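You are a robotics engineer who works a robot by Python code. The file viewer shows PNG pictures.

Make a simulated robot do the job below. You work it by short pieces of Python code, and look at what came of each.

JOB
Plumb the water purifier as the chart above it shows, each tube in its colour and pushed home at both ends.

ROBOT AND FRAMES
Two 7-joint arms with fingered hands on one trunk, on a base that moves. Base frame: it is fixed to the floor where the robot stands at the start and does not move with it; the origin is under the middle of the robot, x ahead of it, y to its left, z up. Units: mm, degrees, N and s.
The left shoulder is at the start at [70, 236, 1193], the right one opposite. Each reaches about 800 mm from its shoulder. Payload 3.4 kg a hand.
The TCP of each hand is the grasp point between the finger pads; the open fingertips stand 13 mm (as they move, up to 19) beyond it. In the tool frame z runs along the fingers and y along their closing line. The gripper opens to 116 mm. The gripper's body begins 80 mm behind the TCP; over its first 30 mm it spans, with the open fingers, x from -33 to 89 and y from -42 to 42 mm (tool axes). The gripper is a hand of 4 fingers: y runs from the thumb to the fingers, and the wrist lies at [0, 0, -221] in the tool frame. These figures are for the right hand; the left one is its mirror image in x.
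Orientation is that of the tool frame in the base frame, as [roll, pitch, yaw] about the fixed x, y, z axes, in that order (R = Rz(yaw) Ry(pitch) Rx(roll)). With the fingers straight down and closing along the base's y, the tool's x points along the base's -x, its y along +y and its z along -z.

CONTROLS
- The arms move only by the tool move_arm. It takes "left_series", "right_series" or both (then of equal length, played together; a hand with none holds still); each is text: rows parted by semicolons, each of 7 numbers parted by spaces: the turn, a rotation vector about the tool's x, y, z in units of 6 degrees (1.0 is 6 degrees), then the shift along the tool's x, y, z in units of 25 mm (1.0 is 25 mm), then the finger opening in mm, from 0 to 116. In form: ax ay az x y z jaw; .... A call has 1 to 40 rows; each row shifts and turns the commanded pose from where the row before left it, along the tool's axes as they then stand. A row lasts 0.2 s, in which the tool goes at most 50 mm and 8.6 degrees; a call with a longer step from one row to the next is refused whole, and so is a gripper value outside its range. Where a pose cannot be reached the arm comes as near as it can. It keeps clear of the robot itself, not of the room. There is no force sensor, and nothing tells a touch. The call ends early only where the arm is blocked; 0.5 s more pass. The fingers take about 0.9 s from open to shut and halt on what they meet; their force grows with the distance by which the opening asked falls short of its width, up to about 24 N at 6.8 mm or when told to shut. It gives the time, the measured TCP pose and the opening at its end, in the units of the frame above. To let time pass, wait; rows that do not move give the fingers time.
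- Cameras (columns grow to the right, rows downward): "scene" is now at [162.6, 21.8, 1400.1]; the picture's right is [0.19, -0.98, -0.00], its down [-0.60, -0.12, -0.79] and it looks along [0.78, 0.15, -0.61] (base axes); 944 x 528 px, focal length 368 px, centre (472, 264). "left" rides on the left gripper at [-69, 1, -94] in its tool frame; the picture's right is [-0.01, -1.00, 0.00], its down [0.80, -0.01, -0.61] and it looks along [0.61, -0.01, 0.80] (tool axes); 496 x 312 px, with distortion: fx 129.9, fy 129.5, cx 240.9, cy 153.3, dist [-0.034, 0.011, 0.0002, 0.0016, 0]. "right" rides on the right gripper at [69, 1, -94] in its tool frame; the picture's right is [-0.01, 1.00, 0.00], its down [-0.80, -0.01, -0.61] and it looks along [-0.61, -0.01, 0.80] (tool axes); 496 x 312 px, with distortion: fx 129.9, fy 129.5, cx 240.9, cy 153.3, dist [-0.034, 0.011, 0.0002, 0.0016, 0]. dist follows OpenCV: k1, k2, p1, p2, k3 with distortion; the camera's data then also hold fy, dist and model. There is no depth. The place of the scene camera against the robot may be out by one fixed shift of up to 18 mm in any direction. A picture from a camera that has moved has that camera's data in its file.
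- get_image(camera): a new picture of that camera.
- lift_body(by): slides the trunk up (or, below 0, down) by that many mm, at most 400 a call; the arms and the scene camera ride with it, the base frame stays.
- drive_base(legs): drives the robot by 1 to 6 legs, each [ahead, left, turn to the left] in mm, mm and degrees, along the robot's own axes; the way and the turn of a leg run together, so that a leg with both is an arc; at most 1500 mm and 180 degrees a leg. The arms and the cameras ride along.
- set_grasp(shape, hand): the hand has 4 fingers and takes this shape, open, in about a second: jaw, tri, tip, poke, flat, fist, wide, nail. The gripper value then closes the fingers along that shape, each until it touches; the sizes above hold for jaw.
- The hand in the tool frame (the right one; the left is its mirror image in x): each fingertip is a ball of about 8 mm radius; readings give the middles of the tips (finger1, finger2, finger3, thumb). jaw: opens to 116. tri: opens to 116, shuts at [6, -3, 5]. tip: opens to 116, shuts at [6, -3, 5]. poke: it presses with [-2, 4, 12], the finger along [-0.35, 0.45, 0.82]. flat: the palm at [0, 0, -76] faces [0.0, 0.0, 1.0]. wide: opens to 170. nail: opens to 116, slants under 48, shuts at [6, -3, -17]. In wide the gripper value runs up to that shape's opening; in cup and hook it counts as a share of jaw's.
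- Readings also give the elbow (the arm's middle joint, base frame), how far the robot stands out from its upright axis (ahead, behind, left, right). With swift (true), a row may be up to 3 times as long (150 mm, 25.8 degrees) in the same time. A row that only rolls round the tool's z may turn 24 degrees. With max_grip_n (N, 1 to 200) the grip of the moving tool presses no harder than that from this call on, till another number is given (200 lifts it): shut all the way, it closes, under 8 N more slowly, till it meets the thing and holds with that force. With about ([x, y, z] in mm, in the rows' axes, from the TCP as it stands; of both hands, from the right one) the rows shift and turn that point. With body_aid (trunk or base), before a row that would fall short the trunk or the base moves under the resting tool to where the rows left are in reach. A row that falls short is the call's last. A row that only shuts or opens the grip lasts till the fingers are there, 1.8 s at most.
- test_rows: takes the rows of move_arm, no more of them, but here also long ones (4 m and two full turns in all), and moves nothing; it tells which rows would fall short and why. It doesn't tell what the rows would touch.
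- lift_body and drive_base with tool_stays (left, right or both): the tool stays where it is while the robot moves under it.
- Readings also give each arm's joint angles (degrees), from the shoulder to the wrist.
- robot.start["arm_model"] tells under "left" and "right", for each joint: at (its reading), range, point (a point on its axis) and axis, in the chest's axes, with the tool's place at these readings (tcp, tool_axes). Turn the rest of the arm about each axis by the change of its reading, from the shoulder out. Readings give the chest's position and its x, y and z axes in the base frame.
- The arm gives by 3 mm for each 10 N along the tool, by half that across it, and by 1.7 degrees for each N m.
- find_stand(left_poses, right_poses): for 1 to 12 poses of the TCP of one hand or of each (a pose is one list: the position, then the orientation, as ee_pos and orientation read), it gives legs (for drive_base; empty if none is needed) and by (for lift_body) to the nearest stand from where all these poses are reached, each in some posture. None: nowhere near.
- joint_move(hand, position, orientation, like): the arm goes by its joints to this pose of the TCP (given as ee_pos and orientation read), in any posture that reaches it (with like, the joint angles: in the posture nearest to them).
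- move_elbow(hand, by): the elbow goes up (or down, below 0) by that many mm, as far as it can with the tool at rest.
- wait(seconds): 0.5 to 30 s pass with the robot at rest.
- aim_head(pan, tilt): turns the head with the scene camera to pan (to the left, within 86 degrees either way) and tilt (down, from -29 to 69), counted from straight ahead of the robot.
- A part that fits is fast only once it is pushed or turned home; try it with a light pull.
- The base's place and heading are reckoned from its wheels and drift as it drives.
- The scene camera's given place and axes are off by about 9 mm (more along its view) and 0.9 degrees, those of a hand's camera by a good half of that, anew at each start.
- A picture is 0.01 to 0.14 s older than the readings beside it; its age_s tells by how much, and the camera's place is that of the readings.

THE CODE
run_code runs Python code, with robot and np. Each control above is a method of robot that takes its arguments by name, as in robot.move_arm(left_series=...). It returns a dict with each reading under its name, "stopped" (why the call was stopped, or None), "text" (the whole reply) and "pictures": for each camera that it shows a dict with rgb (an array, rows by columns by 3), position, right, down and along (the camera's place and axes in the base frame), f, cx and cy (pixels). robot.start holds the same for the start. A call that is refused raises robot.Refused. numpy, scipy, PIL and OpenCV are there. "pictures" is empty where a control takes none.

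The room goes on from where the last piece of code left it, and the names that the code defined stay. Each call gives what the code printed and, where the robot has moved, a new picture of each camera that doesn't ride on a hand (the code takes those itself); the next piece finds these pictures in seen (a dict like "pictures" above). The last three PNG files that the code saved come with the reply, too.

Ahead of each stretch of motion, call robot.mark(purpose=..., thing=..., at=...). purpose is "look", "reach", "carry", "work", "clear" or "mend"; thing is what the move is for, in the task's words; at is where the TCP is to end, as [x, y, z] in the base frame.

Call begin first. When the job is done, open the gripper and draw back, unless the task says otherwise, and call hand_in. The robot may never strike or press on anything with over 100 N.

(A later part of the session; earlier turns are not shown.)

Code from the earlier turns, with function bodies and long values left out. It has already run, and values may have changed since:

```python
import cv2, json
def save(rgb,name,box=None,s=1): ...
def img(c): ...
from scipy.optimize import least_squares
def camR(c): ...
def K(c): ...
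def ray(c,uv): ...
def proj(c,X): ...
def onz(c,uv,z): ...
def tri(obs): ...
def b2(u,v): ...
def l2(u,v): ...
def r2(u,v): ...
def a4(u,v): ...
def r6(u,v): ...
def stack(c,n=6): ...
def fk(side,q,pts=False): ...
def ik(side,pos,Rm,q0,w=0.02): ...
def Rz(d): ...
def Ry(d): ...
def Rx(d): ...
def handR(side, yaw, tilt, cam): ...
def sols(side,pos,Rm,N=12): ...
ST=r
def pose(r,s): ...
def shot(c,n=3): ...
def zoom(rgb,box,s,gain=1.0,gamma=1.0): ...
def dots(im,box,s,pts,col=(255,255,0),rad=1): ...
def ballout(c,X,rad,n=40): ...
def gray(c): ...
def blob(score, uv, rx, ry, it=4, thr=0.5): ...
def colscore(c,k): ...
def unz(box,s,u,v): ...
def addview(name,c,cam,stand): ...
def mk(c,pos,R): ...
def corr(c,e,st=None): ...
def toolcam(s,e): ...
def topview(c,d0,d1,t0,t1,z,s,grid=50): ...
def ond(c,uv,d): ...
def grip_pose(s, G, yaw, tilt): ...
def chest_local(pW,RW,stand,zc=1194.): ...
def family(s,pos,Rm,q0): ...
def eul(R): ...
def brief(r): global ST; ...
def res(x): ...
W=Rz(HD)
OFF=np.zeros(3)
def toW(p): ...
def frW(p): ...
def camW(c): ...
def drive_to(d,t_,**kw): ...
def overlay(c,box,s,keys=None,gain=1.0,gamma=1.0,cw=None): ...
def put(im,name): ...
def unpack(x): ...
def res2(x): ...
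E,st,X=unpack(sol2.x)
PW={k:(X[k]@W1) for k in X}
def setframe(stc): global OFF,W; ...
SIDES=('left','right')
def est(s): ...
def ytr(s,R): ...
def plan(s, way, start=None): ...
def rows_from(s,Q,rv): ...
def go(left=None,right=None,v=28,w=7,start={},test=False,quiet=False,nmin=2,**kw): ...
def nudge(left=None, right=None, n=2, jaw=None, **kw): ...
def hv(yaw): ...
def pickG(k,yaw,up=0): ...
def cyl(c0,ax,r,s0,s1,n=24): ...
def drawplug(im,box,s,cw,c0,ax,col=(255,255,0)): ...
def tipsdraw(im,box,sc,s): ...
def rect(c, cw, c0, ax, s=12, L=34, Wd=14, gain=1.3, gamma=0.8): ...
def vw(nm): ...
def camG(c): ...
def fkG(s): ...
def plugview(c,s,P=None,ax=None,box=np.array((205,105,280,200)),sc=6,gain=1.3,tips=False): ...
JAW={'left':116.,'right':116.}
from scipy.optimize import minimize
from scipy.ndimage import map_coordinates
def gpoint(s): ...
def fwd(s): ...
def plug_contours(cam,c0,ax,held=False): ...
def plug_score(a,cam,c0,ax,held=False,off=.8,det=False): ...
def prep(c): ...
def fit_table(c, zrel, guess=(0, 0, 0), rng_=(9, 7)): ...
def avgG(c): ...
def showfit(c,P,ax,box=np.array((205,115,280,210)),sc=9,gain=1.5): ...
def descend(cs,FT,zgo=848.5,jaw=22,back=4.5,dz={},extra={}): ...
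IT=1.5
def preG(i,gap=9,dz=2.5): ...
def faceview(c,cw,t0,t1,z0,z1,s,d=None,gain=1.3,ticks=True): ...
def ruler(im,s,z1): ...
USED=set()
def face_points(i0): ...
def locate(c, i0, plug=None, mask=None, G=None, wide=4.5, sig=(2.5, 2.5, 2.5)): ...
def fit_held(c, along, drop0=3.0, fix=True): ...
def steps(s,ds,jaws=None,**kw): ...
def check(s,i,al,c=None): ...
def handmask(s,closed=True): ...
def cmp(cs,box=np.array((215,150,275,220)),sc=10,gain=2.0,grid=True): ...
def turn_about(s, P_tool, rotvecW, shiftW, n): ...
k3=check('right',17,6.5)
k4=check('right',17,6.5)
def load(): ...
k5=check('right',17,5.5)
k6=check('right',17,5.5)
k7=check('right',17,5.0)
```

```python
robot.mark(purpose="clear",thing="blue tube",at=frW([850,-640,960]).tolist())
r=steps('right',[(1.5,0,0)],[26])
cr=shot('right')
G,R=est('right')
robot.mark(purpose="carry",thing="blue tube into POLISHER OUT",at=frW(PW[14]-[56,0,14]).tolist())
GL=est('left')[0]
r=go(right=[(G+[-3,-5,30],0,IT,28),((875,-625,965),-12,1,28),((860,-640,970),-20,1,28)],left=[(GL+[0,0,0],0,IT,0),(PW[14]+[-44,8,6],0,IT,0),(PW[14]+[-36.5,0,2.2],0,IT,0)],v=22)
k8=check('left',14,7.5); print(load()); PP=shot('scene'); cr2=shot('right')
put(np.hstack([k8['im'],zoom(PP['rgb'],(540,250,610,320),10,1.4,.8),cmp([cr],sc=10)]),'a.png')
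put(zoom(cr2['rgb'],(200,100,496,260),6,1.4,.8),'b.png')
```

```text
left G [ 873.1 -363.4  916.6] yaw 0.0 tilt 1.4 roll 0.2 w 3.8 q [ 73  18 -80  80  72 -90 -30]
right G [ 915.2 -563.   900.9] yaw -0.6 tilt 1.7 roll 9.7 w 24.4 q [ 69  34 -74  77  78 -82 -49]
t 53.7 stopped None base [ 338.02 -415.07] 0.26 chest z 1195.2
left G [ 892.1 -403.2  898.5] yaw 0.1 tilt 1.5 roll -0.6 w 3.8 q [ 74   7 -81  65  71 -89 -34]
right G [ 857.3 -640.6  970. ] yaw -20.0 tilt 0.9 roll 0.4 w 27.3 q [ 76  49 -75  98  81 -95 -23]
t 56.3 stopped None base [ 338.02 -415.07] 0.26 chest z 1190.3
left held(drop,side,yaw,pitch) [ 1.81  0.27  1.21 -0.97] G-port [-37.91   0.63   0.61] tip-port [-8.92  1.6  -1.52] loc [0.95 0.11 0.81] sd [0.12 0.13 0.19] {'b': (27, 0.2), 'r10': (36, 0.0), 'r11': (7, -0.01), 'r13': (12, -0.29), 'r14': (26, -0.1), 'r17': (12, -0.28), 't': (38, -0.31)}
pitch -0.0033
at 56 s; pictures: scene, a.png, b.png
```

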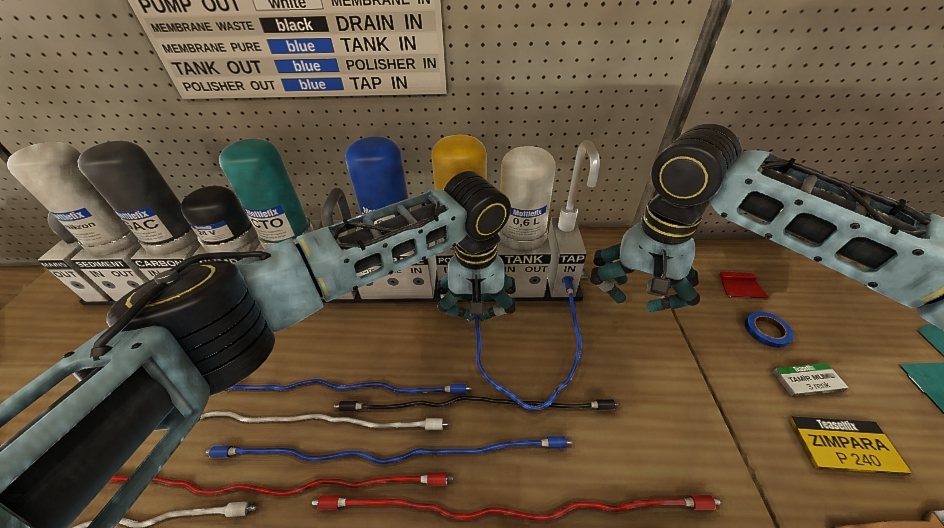

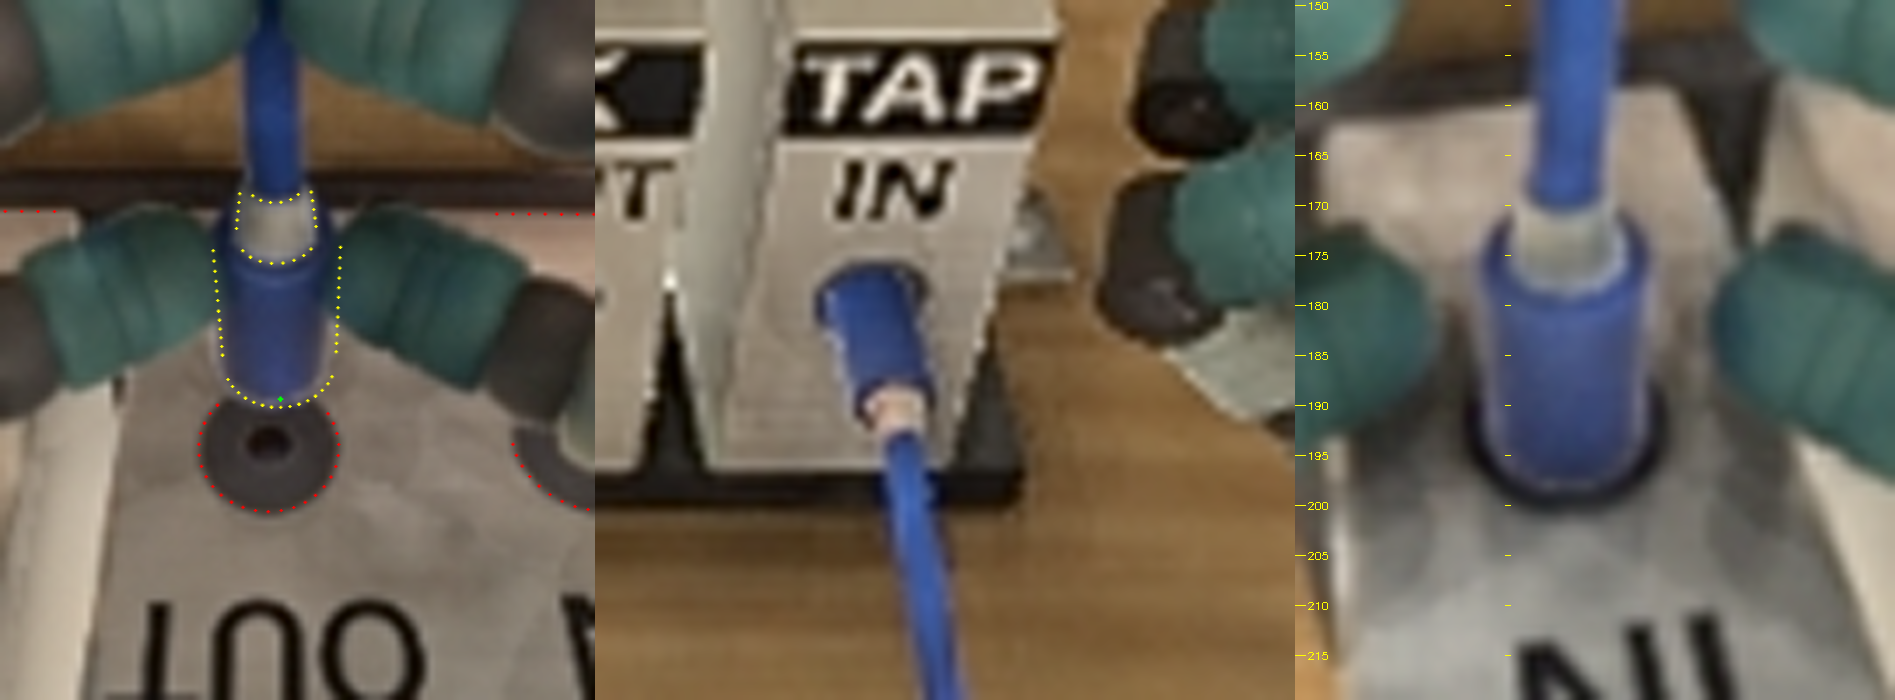

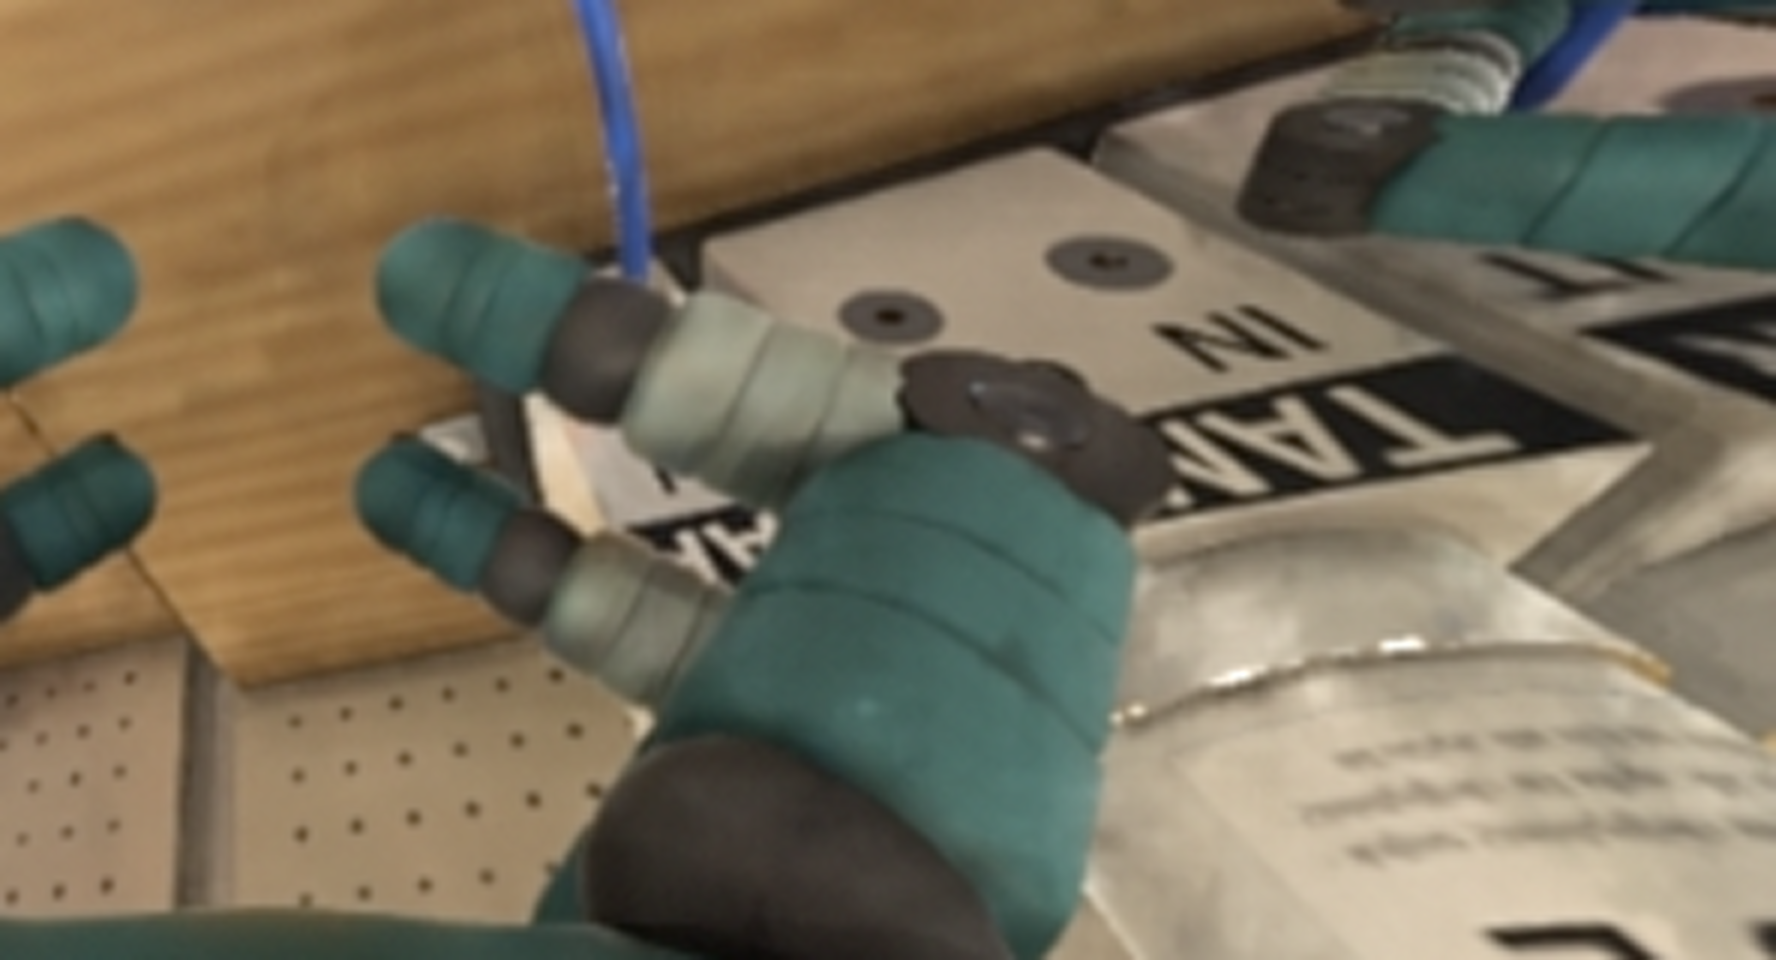

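```python
USED.add(17)
robot.mark(purpose="work",thing="blue tube into POLISHER OUT",at=frW(PW[14]-[37,0,14]).tolist())
r=steps('left',[(3,-1.0,1.9),(4,0,0),(3.5,0,0),(2.5,0,0)])
k9=check('left',14,7.5); print(load())
put(cmp([k8['c'],k9['c']]),'a.png')
```

```text
left G [ 903.7 -403.6  900.9] yaw 0.1 tilt 1.5 roll -0.5 w 3.8 q [ 74   5 -81  60  71 -88 -37]
right G [ 857.  -640.4  970.2] yaw -20.0 tilt 0.9 roll 0.4 w 27.3 q [ 76  49 -75  98  81 -95 -23]
t 57.7 stopped None base [ 337.93 -415.04] 0.26 chest z 1192.1
left held(drop,side,yaw,pitch) [ 2.07 -0.03  0.12  0.69] G-port [-27.01   0.02   2.68] tip-port [2.01 0.03 1.4 ] loc [-0.23 -0.37  0.14] sd [0.45 0.22 0.15] {'b': (26, 0.1), 'r10': (36, 0.0), 'r11': (19, -0.1), 'r14': (16, -0.35), 't': (43, -0.1)}
pitch -0.0025
at 58 s; pictures: scene, a.png
```

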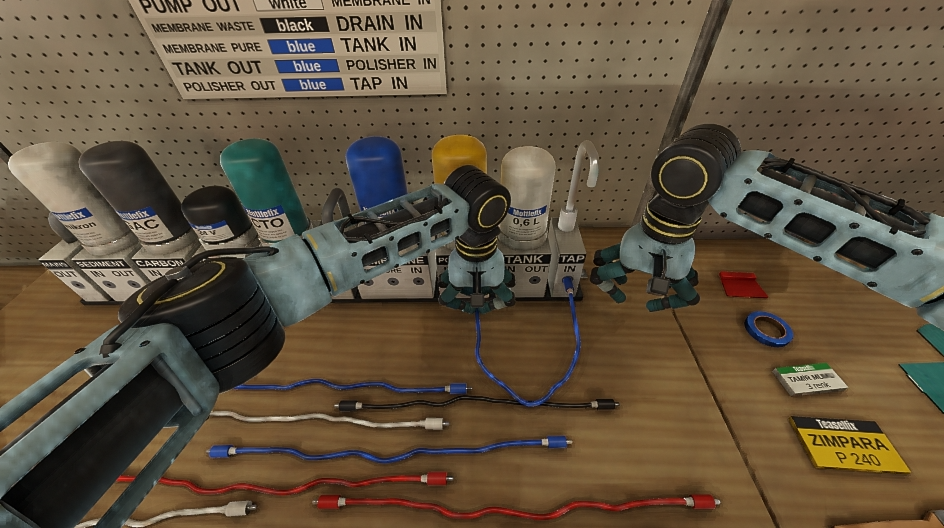

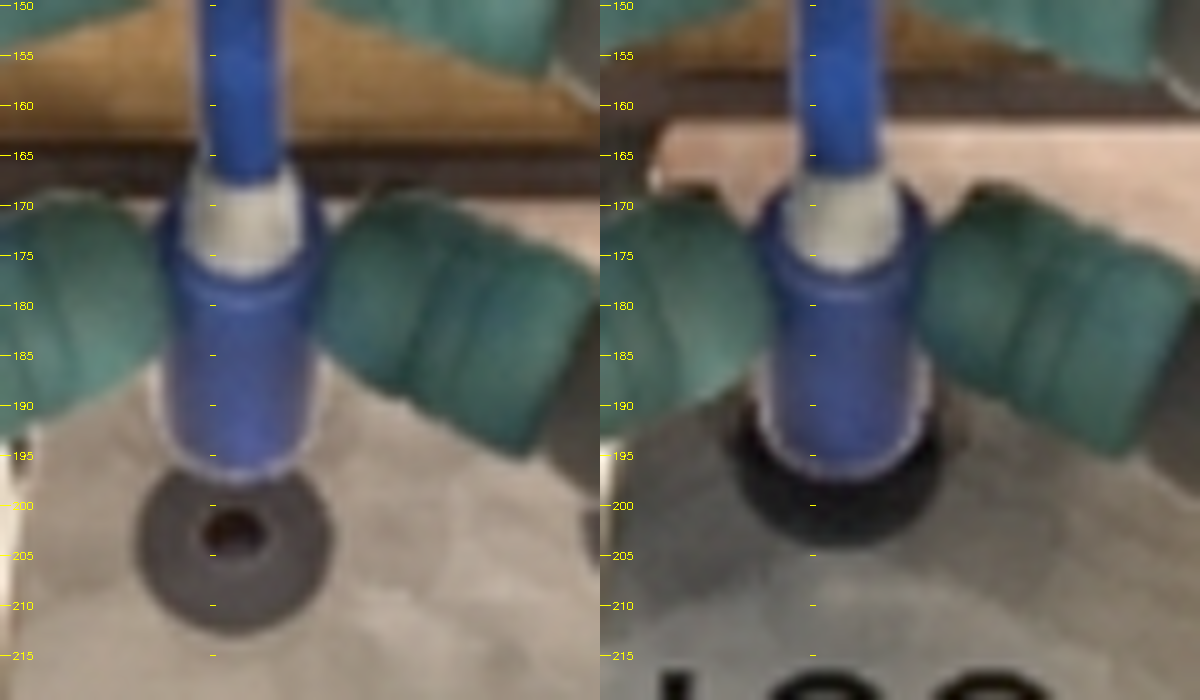

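```python
r=steps('left',[(2.5,0,0)]*5,max_grip_n=8)
k10=check('left',14,6.5); print(load())
put(cmp([k8['c'],k9['c'],k10['c']]),'a.png')
```

```text
left G [ 912.5 -405.2  901.4] yaw -0.1 tilt 1.7 roll -0.4 w 3.8 q [ 75   3 -80  54  71 -87 -40]
right G [ 855.1 -639.8  970.8] yaw -20.0 tilt 1.0 roll 0.4 w 27.3 q [ 76  49 -75  97  81 -95 -23]
t 59.2 stopped None base [ 337.93 -415.04] 0.26 chest z 1191.6
left held(drop,side,yaw,pitch) [3.18 0.15 0.67 1.03] G-port [-16.74  -1.33   2.48] tip-port [11.3  -0.8   0.38] loc [0.89 0.33 0.28] sd [0.36 0.43 0.13] {'b': (22, -0.0), 'r10': (36, -0.0), 'r11': (33, -0.09), 'r15': (5, -0.22), 't': (42, -0.1)}
pitch 0.0004
at 59 s; pictures: scene, a.png
```

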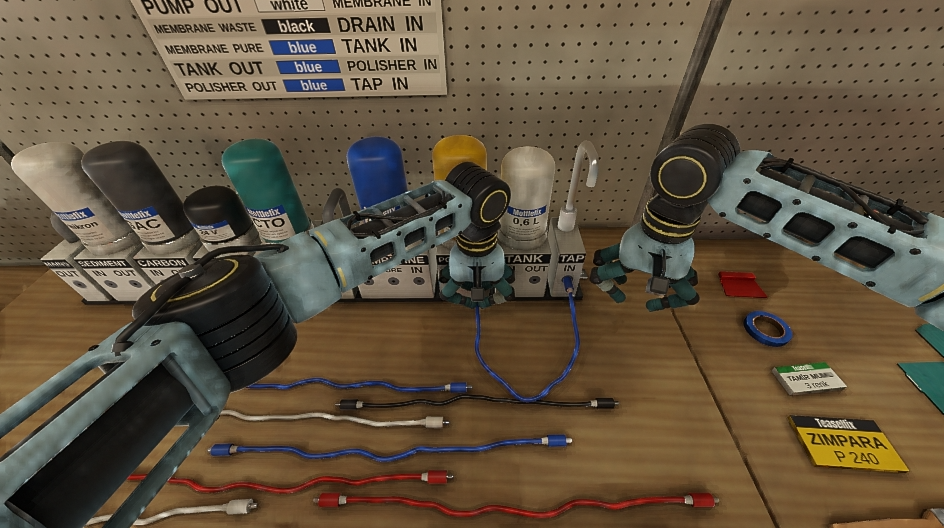

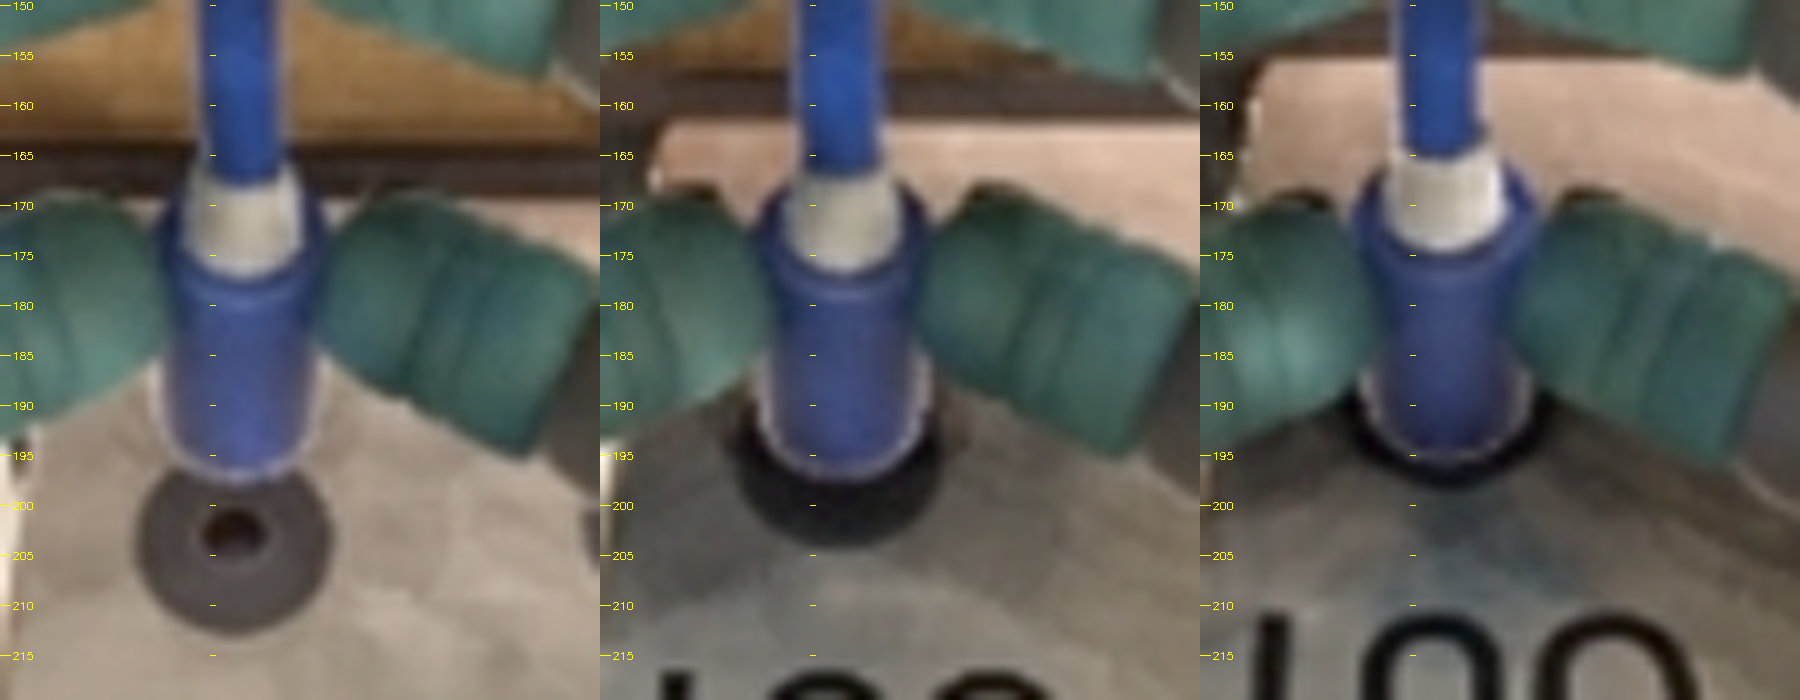

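```python
r=steps('left',[(-3.5,0,0),(-2.5,0,0),(-2,0,0)])
k11=check('left',14,5); print(load())
put(cmp([k10['c'],k11['c']]),'a.png')
```

```text
left G [ 912.8 -404.1  900.1] yaw 0.0 tilt 1.6 roll -0.4 w 3.9 q [ 75   4 -81  57  72 -87 -38]
right G [ 857.8 -640.7  969.3] yaw -20.0 tilt 0.9 roll 0.4 w 27.3 q [ 76  49 -75  98  80 -94 -23]
t 60.1 stopped None base [ 338.21 -415.13] 0.26 chest z 1196.1
left held(drop,side,yaw,pitch) [ 0.82  0.07  1.29 -1.09] G-port [-19.27  -1.31   2.48] tip-port [ 7.25 -0.66  1.9 ] loc [-0.25 -1.74  0.59] sd [0.46 0.5  0.16] {'b': (22, 0.09), 'r10': (36, -0.1), 'r11': (28, -0.11), 't': (42, -0.09)}
pitch -0.0033
at 60 s; pictures: scene, a.png
```

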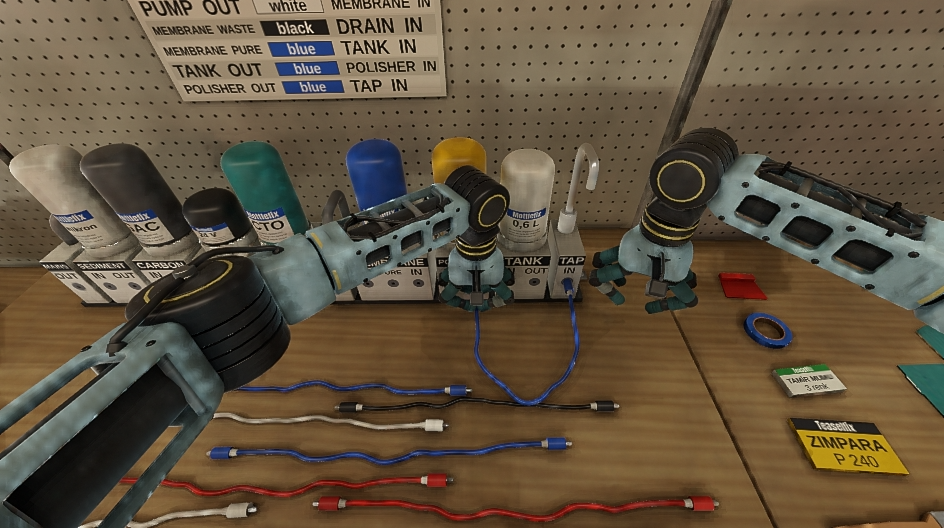

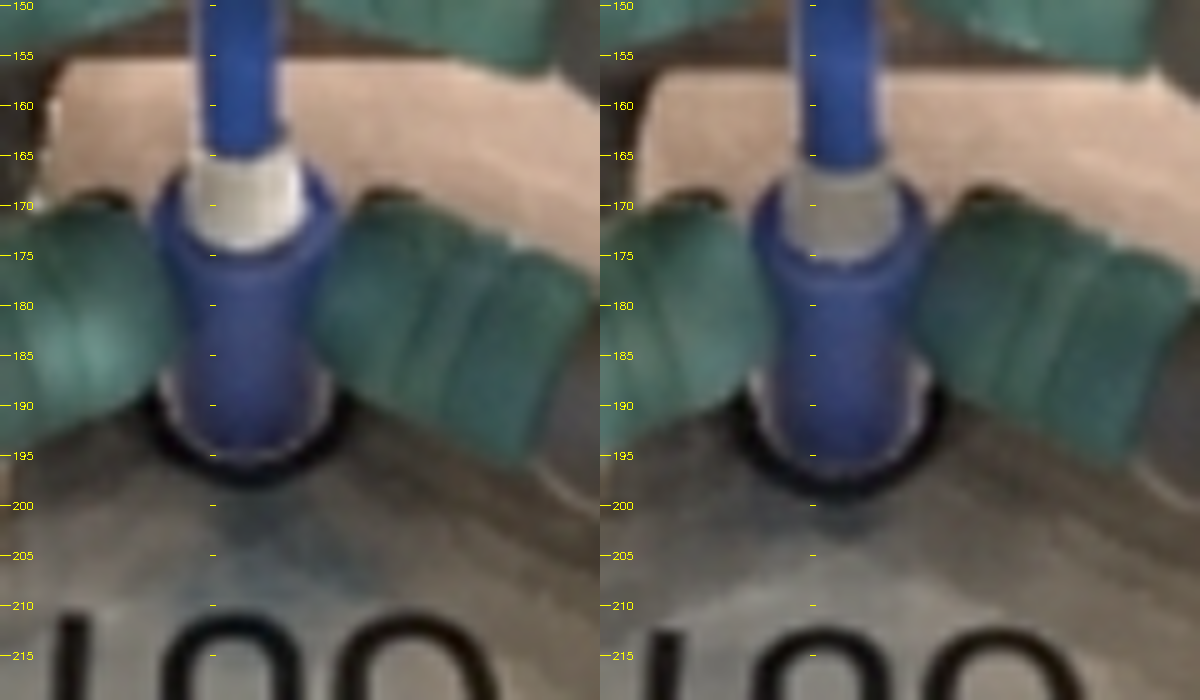

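```python
USED.add(14); ZTE=847.4; BACK=6.0
def base(): return toW([*ST['robot x, y, heading'][:2],0])
def hover(k,yaw,shift,z=895): 
    G=PW[k]-BACK*hv(yaw)-shift; G[2]=z; return G
robot.mark(purpose="clear",thing="blue tube",at=frW([880,-400,930]).tolist())
r=steps('left',[(1,0,0)],[20])
G=est('left')[0]; sh=np.array([338,-180,0])-base()
robot.mark(purpose="reach",thing="white tube",at=frW(PW['wBR']).tolist())
hl,hr=hover('wBL',90,sh),hover('wBR',-90,sh); GR=est('right')[0]
r=go(left=[(G+[-2,0,28],0,IT,24),((865,-370,955),15,0,24),((760,-180,945),60,0,22),(hl,90,0,21)],
     right=[(GR+[-5,0,0],-25,1,26),((830,-635,965),-40,0,24),((750,-600,935),-70,0,22),(hr,-90,0,21)],v=34,w=7.5)
r=drive_to(338,-180); brief(r)
def reloc(PP,ids=None,show=True,rad=(8,6.5)):
    # planar pose of the base from free ports in the scene picture
    global W,OFF
    cw=camW(PP); g=-gray(PP); ob=[]
    for i in (ids if ids is not None else [i for i in range(18) if i not in USED]):
        uv=proj(cw,PW[i])
        if 12<uv[0]<932: ob.append((i,uv))
    # common shift by template search
    gs=cv2.GaussianBlur(g,(0,0),2.5)-cv2.GaussianBlur(g,(0,0),7); U=np.array([o[1] for o in ob])
    best=max([(np.sort(map_coordinates(gs,[U[:,1]+dy,U[:,0]+dx],order=1))[len(U)//3:].mean(),dx,dy) for dx in np.arange(-11,11.1,.5) for dy in np.arange(-6,6.1,.5)])
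    P=[];UV=[]
    for i,uv in ob:
        u=blob(g,uv+best[1:],*rad); ring=map_coordinates(-g,[u[1]+7*np.sin(np.arange(12)*.5236),u[0]+8.5*np.cos(np.arange(12)*.5236)],order=1); cen=map_coordinates(-g,[[u[1]],[u[0]]],order=1)[0]
        if np.linalg.norm(u-uv-best[1:])<2.5 and np.percentile(ring,20)>95 and cen<70: P.append(PW[i]); UV.append(u)
    P=np.array(P);UV=np.array(UV); b0=base()
    def cam(x): Z=Rz(x[2]); return mk(cw,Z@(cw['position']-b0)+b0+[x[0],x[1],0],Z@camR(cw))
    so=least_squares(lambda x:np.r_[(proj(cam(x),P)-UV).ravel()/.3,x/[10,10,.5]],np.zeros(3),loss='soft_l1'); x=so.x; Z=Rz(x[2])
    W=W@Z.T; OFF=Z@(OFF-b0)+b0+[x[0],x[1],0]
    print('reloc',x,len(P),'rms %.2f'%(np.sqrt(np.mean(so.fun[:-3]**2))*.3),'base',base()[:2])
PP=shot('scene'); reloc(PP)
put(overlay(PP,(0,230,944,528),2),'a.png')
LL=shot('left'); RR_=shot('right'); FT={}; ims=[]
def sight(c,k=None,rng_=(9,7),yaw=None):
    s=c['name']; G=avgG(c); y0=ytr(s,est(s)[1])[0]; g=Rz(y0).T@(PW[k]-G) if k else np.array([BACK,0,0])
    x,(P,ax),scv=fit_table(c,ZTE-G[2],(g[0],g[1],0 if yaw is None else yaw-y0),rng_); FT[s]=x; print(s,'G',G,'expected',g[:2],'fit',x,'score %.0f'%scv)
    return showfit(c,P,ax,box=np.array((185,95,305,215)),sc=7.5)
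put(np.hstack([sight(LL,'wBL'),sight(RR_,'wBR')]),'b.png')
```

```text
left G [ 912.8 -401.8  901.6] yaw 0.1 tilt 1.4 roll -0.5 w 19.8 q [ 75   4 -81  56  72 -87 -38]
right G [ 857.4 -640.2  969.7] yaw -20.0 tilt 0.9 roll 0.4 w 27.3 q [ 76  49 -75  98  80 -94 -23]
t 60.9 stopped None base [ 338.02 -415.07] 0.26 chest z 1196.1
left G [706.9 -44.9 891.9] yaw 89.8 tilt -0.1 roll 0.1 w 21.5 q [ 52  85 -70 122  78 -77  38]
right G [ 702.1 -570.3  896.7] yaw -90.2 tilt 0.5 roll -0.2 w 22.5 q [ 61  48 -78 124  69 -92  74]
t 65.7 stopped None base [ 338.02 -415.07] 0.26 chest z 1193.7
left G [707.3 183.9 890.7] yaw 89.7 tilt -0.2 roll 0.1 w 21.5 q [ 52  85 -70 122  78 -77  37]
right G [ 701.4 -341.1  896.6] yaw -90.2 tilt 0.6 roll -0.2 w 22.5 q [ 61  48 -78 124  69 -92  74]
t 68.0 stopped None base [ 338.93 -182.86] 0.26 chest z 1193.8
reloc [ 0.77  4.11 -0.07] 14 rms 0.07 base [ 339.7  -178.75]
left G [707.3  187.44 891.62] expected [ 8.25 -2.53] fit [ 8.55 -3.03 -0.22] score 136
right G [ 701.85 -337.01  896.91] expected [ 4.7  -0.12] fit [ 4.42 -0.71 -3.46] score 118
at 68 s; pictures: scene, a.png, b.png
```

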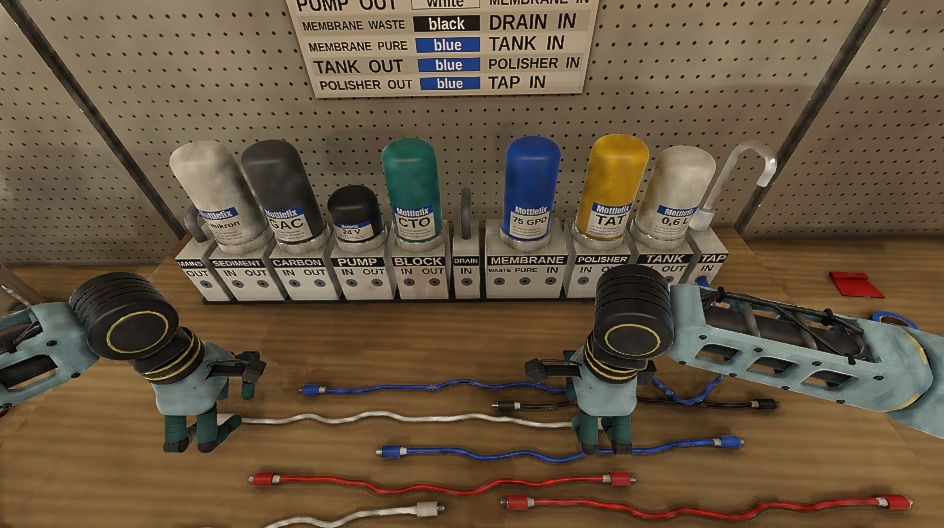

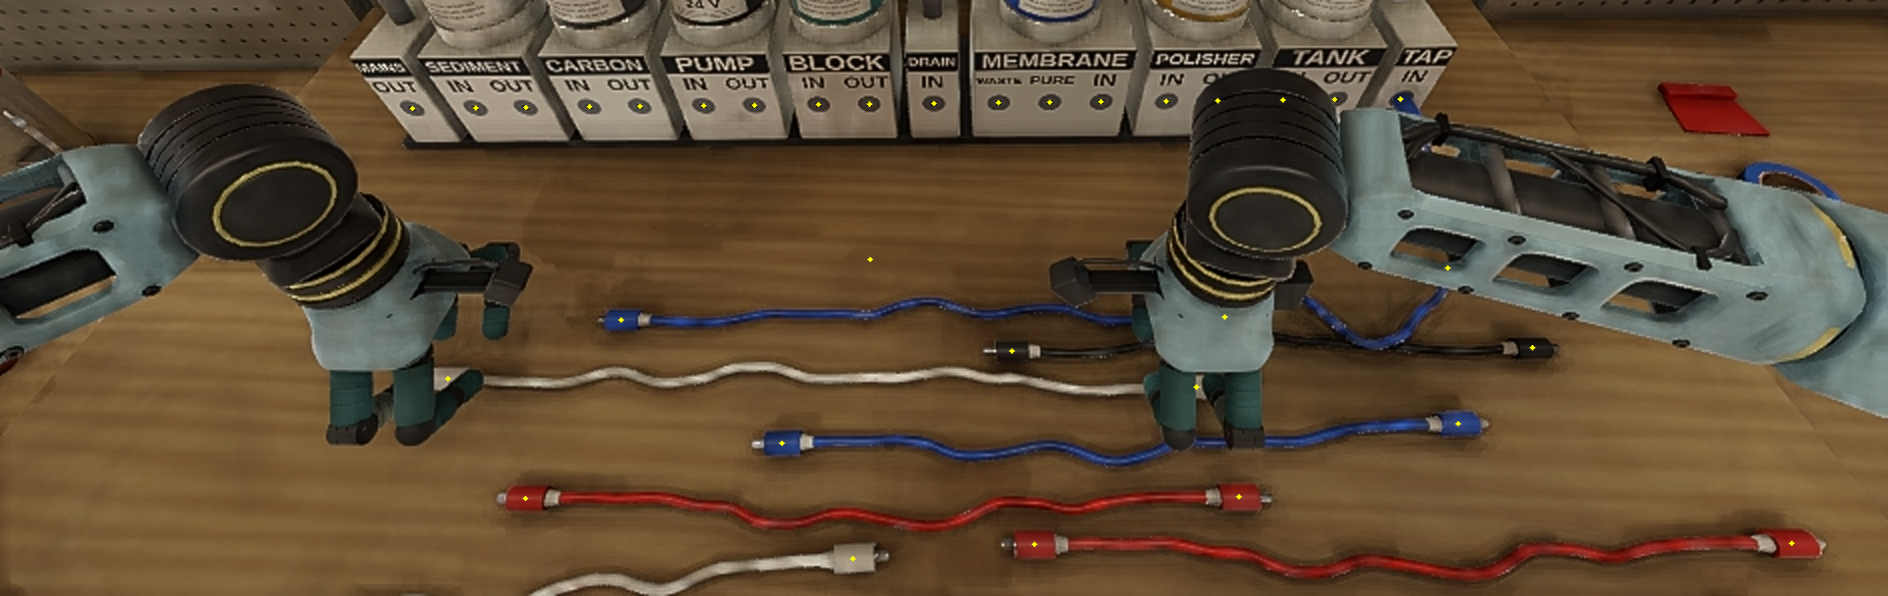

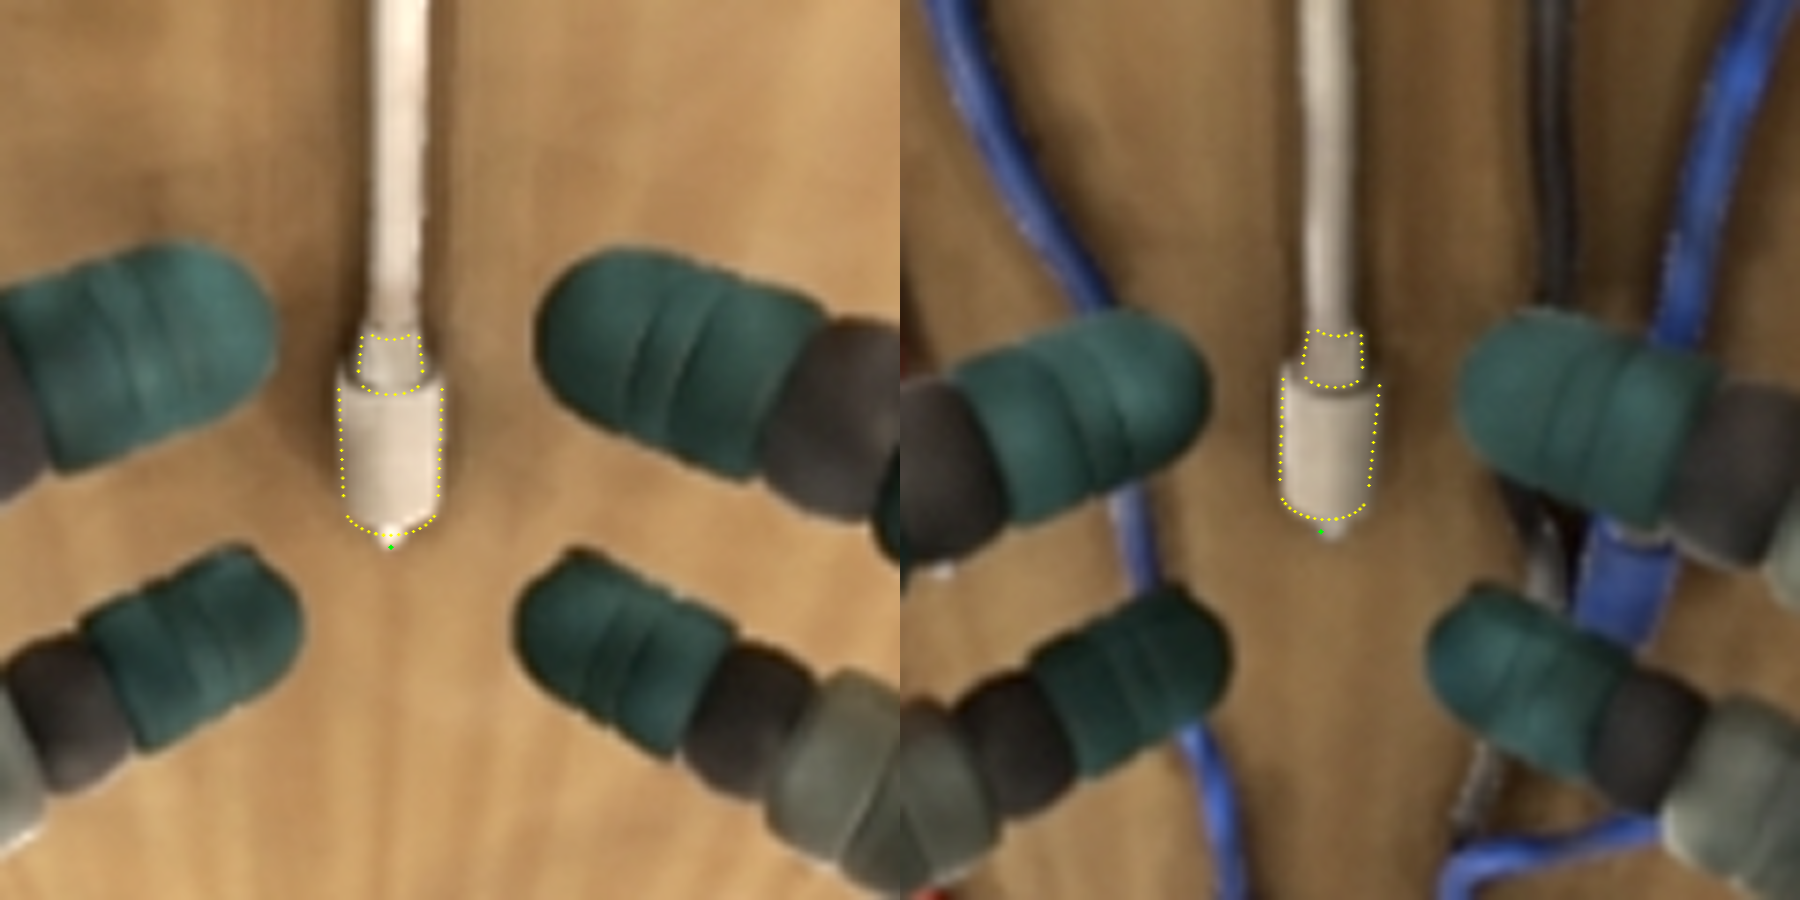

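```python
FT['right'][2]=-0.3; FT['right'][1]=-0.5
r=descend((LL,RR_),FT,zgo=846.0,jaw=21,back=BACK,extra={'right':[-1.7,0,0]})
def seated(cs=None):
    cs=cs or (shot('left'),shot('right')); ims=[]
    for c in cs:
        s=c['name']; G=avgG(c); x,(P,ax),scv=fit_table(c,-0.8,(BACK,0,0),(4.5,2.8)); FT[s]=x; print(s,'G',G,'fit',x,'score %.0f'%scv,'tips z',[f[2] for f in ST[s+'_fingertips']])
        ims.append(showfit(c,P,ax,box=np.array((185,115,305,220)),sc=7.5))
    put(np.hstack(ims),'a.png'); return cs
LL,RR_=seated()
```

```text
left G [712.4 189.1 850.1] yaw 89.7 tilt -0.1 roll 0.1 w 21.5 q [ 48  81 -72 117  73 -72  37]
right G [ 700.8 -335.1  847.3] yaw -90.7 tilt -0.2 roll 0.1 w 22.5 q [ 56  47 -82 120  62 -87  73]
t 69.7 stopped None base [ 339.7  -178.75] 0.26 chest z 1193.9
left G [711.5  189.28 849.31] fit [ 5.83  1.04 -0.3 ] score 128 tips z [-16.9, -17.1, -17.7, -17.0]
right G [ 700.14 -334.53  848.22] fit [ 7.92  1.99 -0.79] score 118 tips z [-18.9, -18.5, -17.5, -17.9]
at 70 s; pictures: scene, a.png
```

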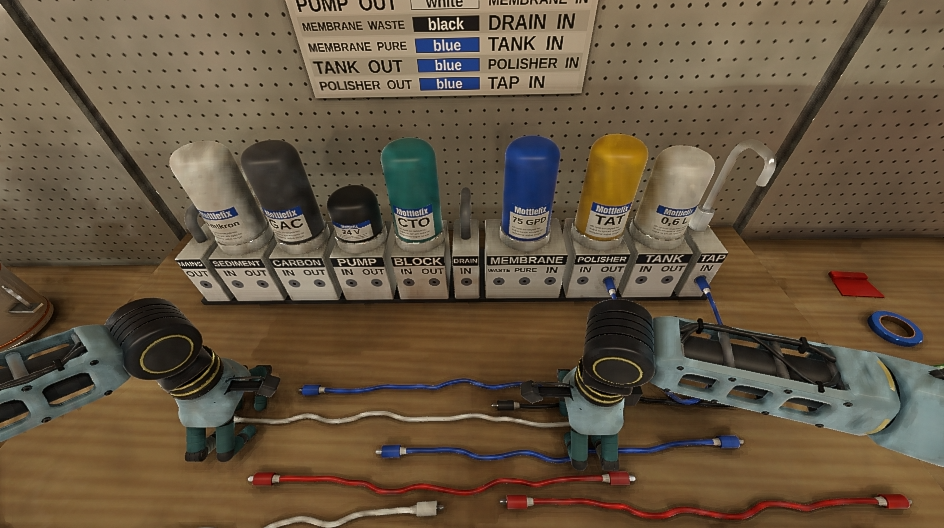

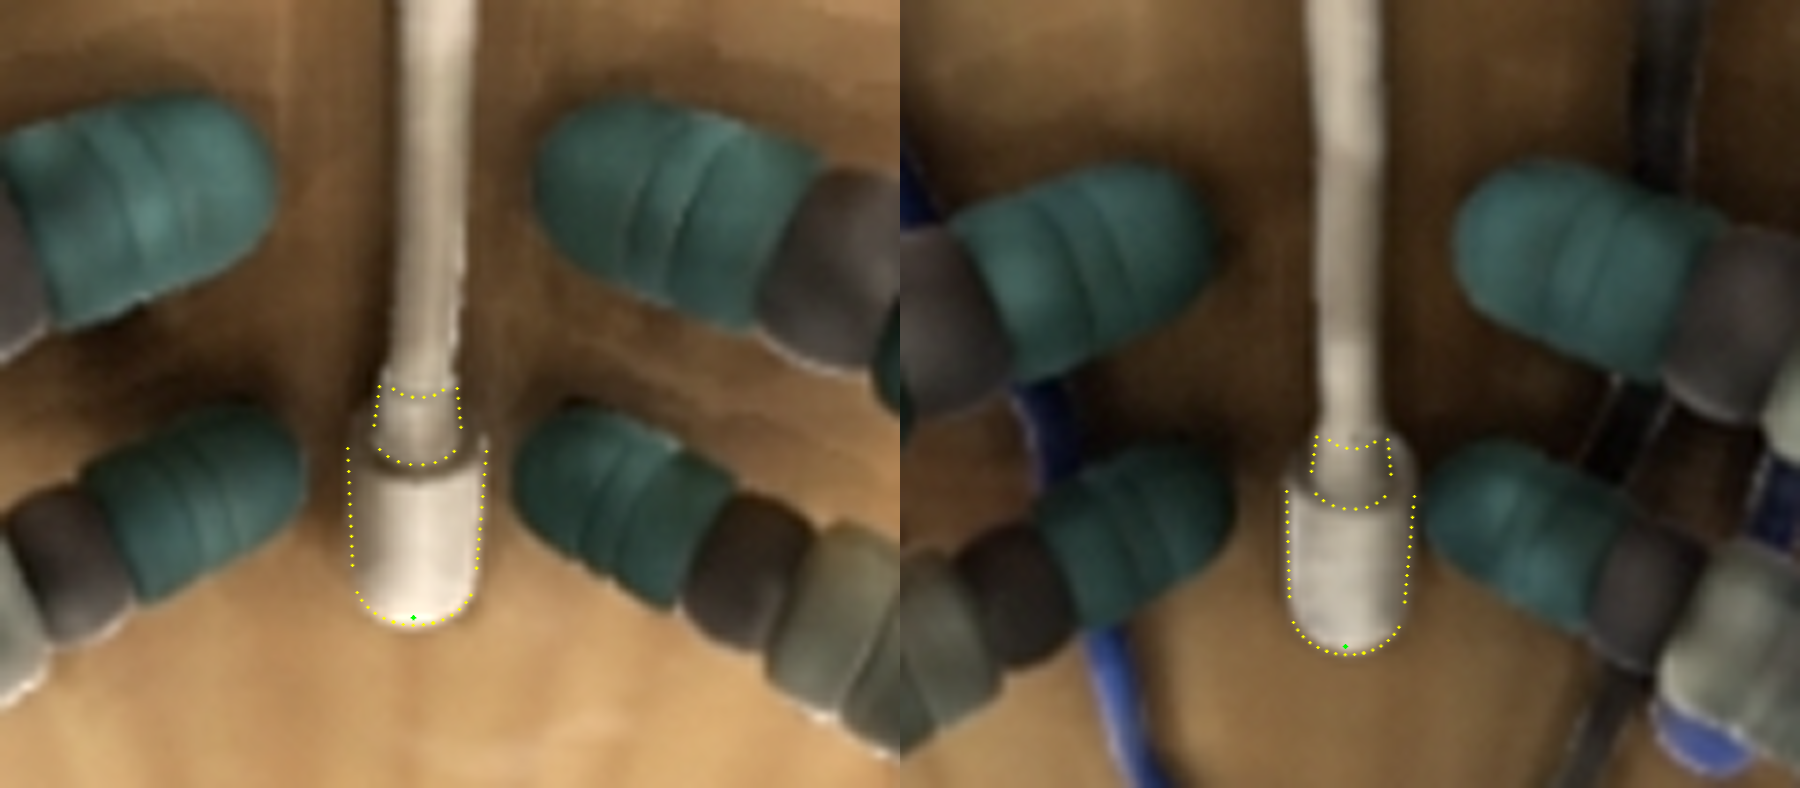

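```python
def rows2(dl,dr,jaws,**kw):
    ser={}
    for s,ds in (('left',dl),('right',dr)):
        R=est(s)[1]; ser[s+'_series']=';'.join('0 0 0 %.4f %.4f %.4f %.1f'%(*(R.T@np.asarray(d,float)/25),JAW[s] if j is None else j) for d,j in zip(ds,jaws))
        if jaws[-1] is not None: JAW[s]=jaws[-1]
    r=robot.move_arm(**ser,**kw); brief(r); return r
O=(0,0,0); AL={}
def grab(dl=O,dr=O):
    if np.any(dl) or np.any(dr): rows2([dl,O,O],[dr,O,O],[None,None,0],max_grip_n=5)
    else: rows2([O],[O],[0],max_grip_n=5)
    cs=(shot('left'),shot('right')); ims=[]
    for c in cs:
        s=c['name']; a=prep(c); cam=toolcam(s,E[s]); f=fwd(s); lf=np.cross([0,0,-1.],f)
        def mkp(x): ax=f+np.radians(x[2])*lf; ax/=np.linalg.norm(ax); return gpoint(s)+x[0]*f+x[1]*lf+[0,0,.8],ax
        m=min([minimize(lambda x:-plug_score(a,cam,*mkp(x),held=True)+.05*x[2]**2,x0,method='Nelder-Mead',options=dict(initial_simplex=np.array(x0)+np.vstack([np.zeros(3),np.diag([1,.5,2])]),xatol=.03,fatol=.02)) for x0 in ([4.5,0,0],[6.5,0,0],[8.5,0,0])],key=lambda m:m.fun)
        AL[s]=m.x[0]; print(s,'gripped',m.x,'tips',ST[s+'_fingertips']); ims.append(showfit(c,*mkp(m.x),box=np.array((210,125,275,215)),sc=7))
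    return cs,ims
cs,ims=grab((-.6,0,-1.6),(0.3,-1.4,0))
robot.mark(purpose="carry",thing="white tube",at=frW(PW[12]-[56,0,14]).tolist())
r=rows2([(0,0,8)]*3,[(0,0,8)]*3,[0]*3)
for s in SIDES:
    c=shot(s); xh,pl=fit_held(c,AL[s]); print(s,xh,ST[s+'_fingertips']); ims.append(showfit(c,*pl,box=np.array((210,125,275,215)),sc=7))
put(np.hstack([ims[0],ims[2],ims[1],ims[3]]),'a.png')
```

```text
left G [710.5 188.4 847.8] yaw 89.7 tilt -0.1 roll 0.2 w 6.9 q [ 48  81 -72 117  73 -72  37]
right G [ 700.4 -336.5  848.2] yaw -90.7 tilt -0.1 roll 0.2 w 6.8 q [ 56  48 -82 120  62 -87  73]
t 71.0 stopped None base [ 339.7  -178.75] 0.26 chest z 1193.3
left gripped [5.77 0.08 2.23] tips [[-19.0, 10.1, -16.7], [18.6, 14.4, -18.2], [18.7, -14.4, -18.1], [-19.5, -10.2, -16.1]]
right gripped [ 4.59 -0.45 -4.22] tips [[18.7, 11.5, -17.8], [-19.1, 13.5, -18.0], [-18.8, -14.1, -17.9], [18.5, -9.5, -16.3]]
left G [710.6 189.9 869.2] yaw 89.7 tilt -0.1 roll 0.1 w 4.8 q [ 50  83 -70 119  76 -74  37]
right G [ 700.6 -336.6  868.6] yaw -90.7 tilt -0.1 roll 0.1 w 4.2 q [ 58  48 -80 123  64 -89  74]
t 72.4 stopped None base [ 339.7  -178.75] 0.26 chest z 1193.6
left [ 0.45 -0.06  2.1  -0.83] [[-18.7, 9.4, -17.0], [19.2, 14.3, -18.3], [19.7, -12.6, -18.4], [-19.2, -8.2, -17.1]]
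right [ 2.19 -0.37 -0.75 -9.81] [[18.2, 10.4, -18.4], [-19.4, 13.3, -18.6], [-18.8, -14.1, -17.9], [19.5, -7.2, -16.9]]
at 72 s; pictures: scene, a.png
```

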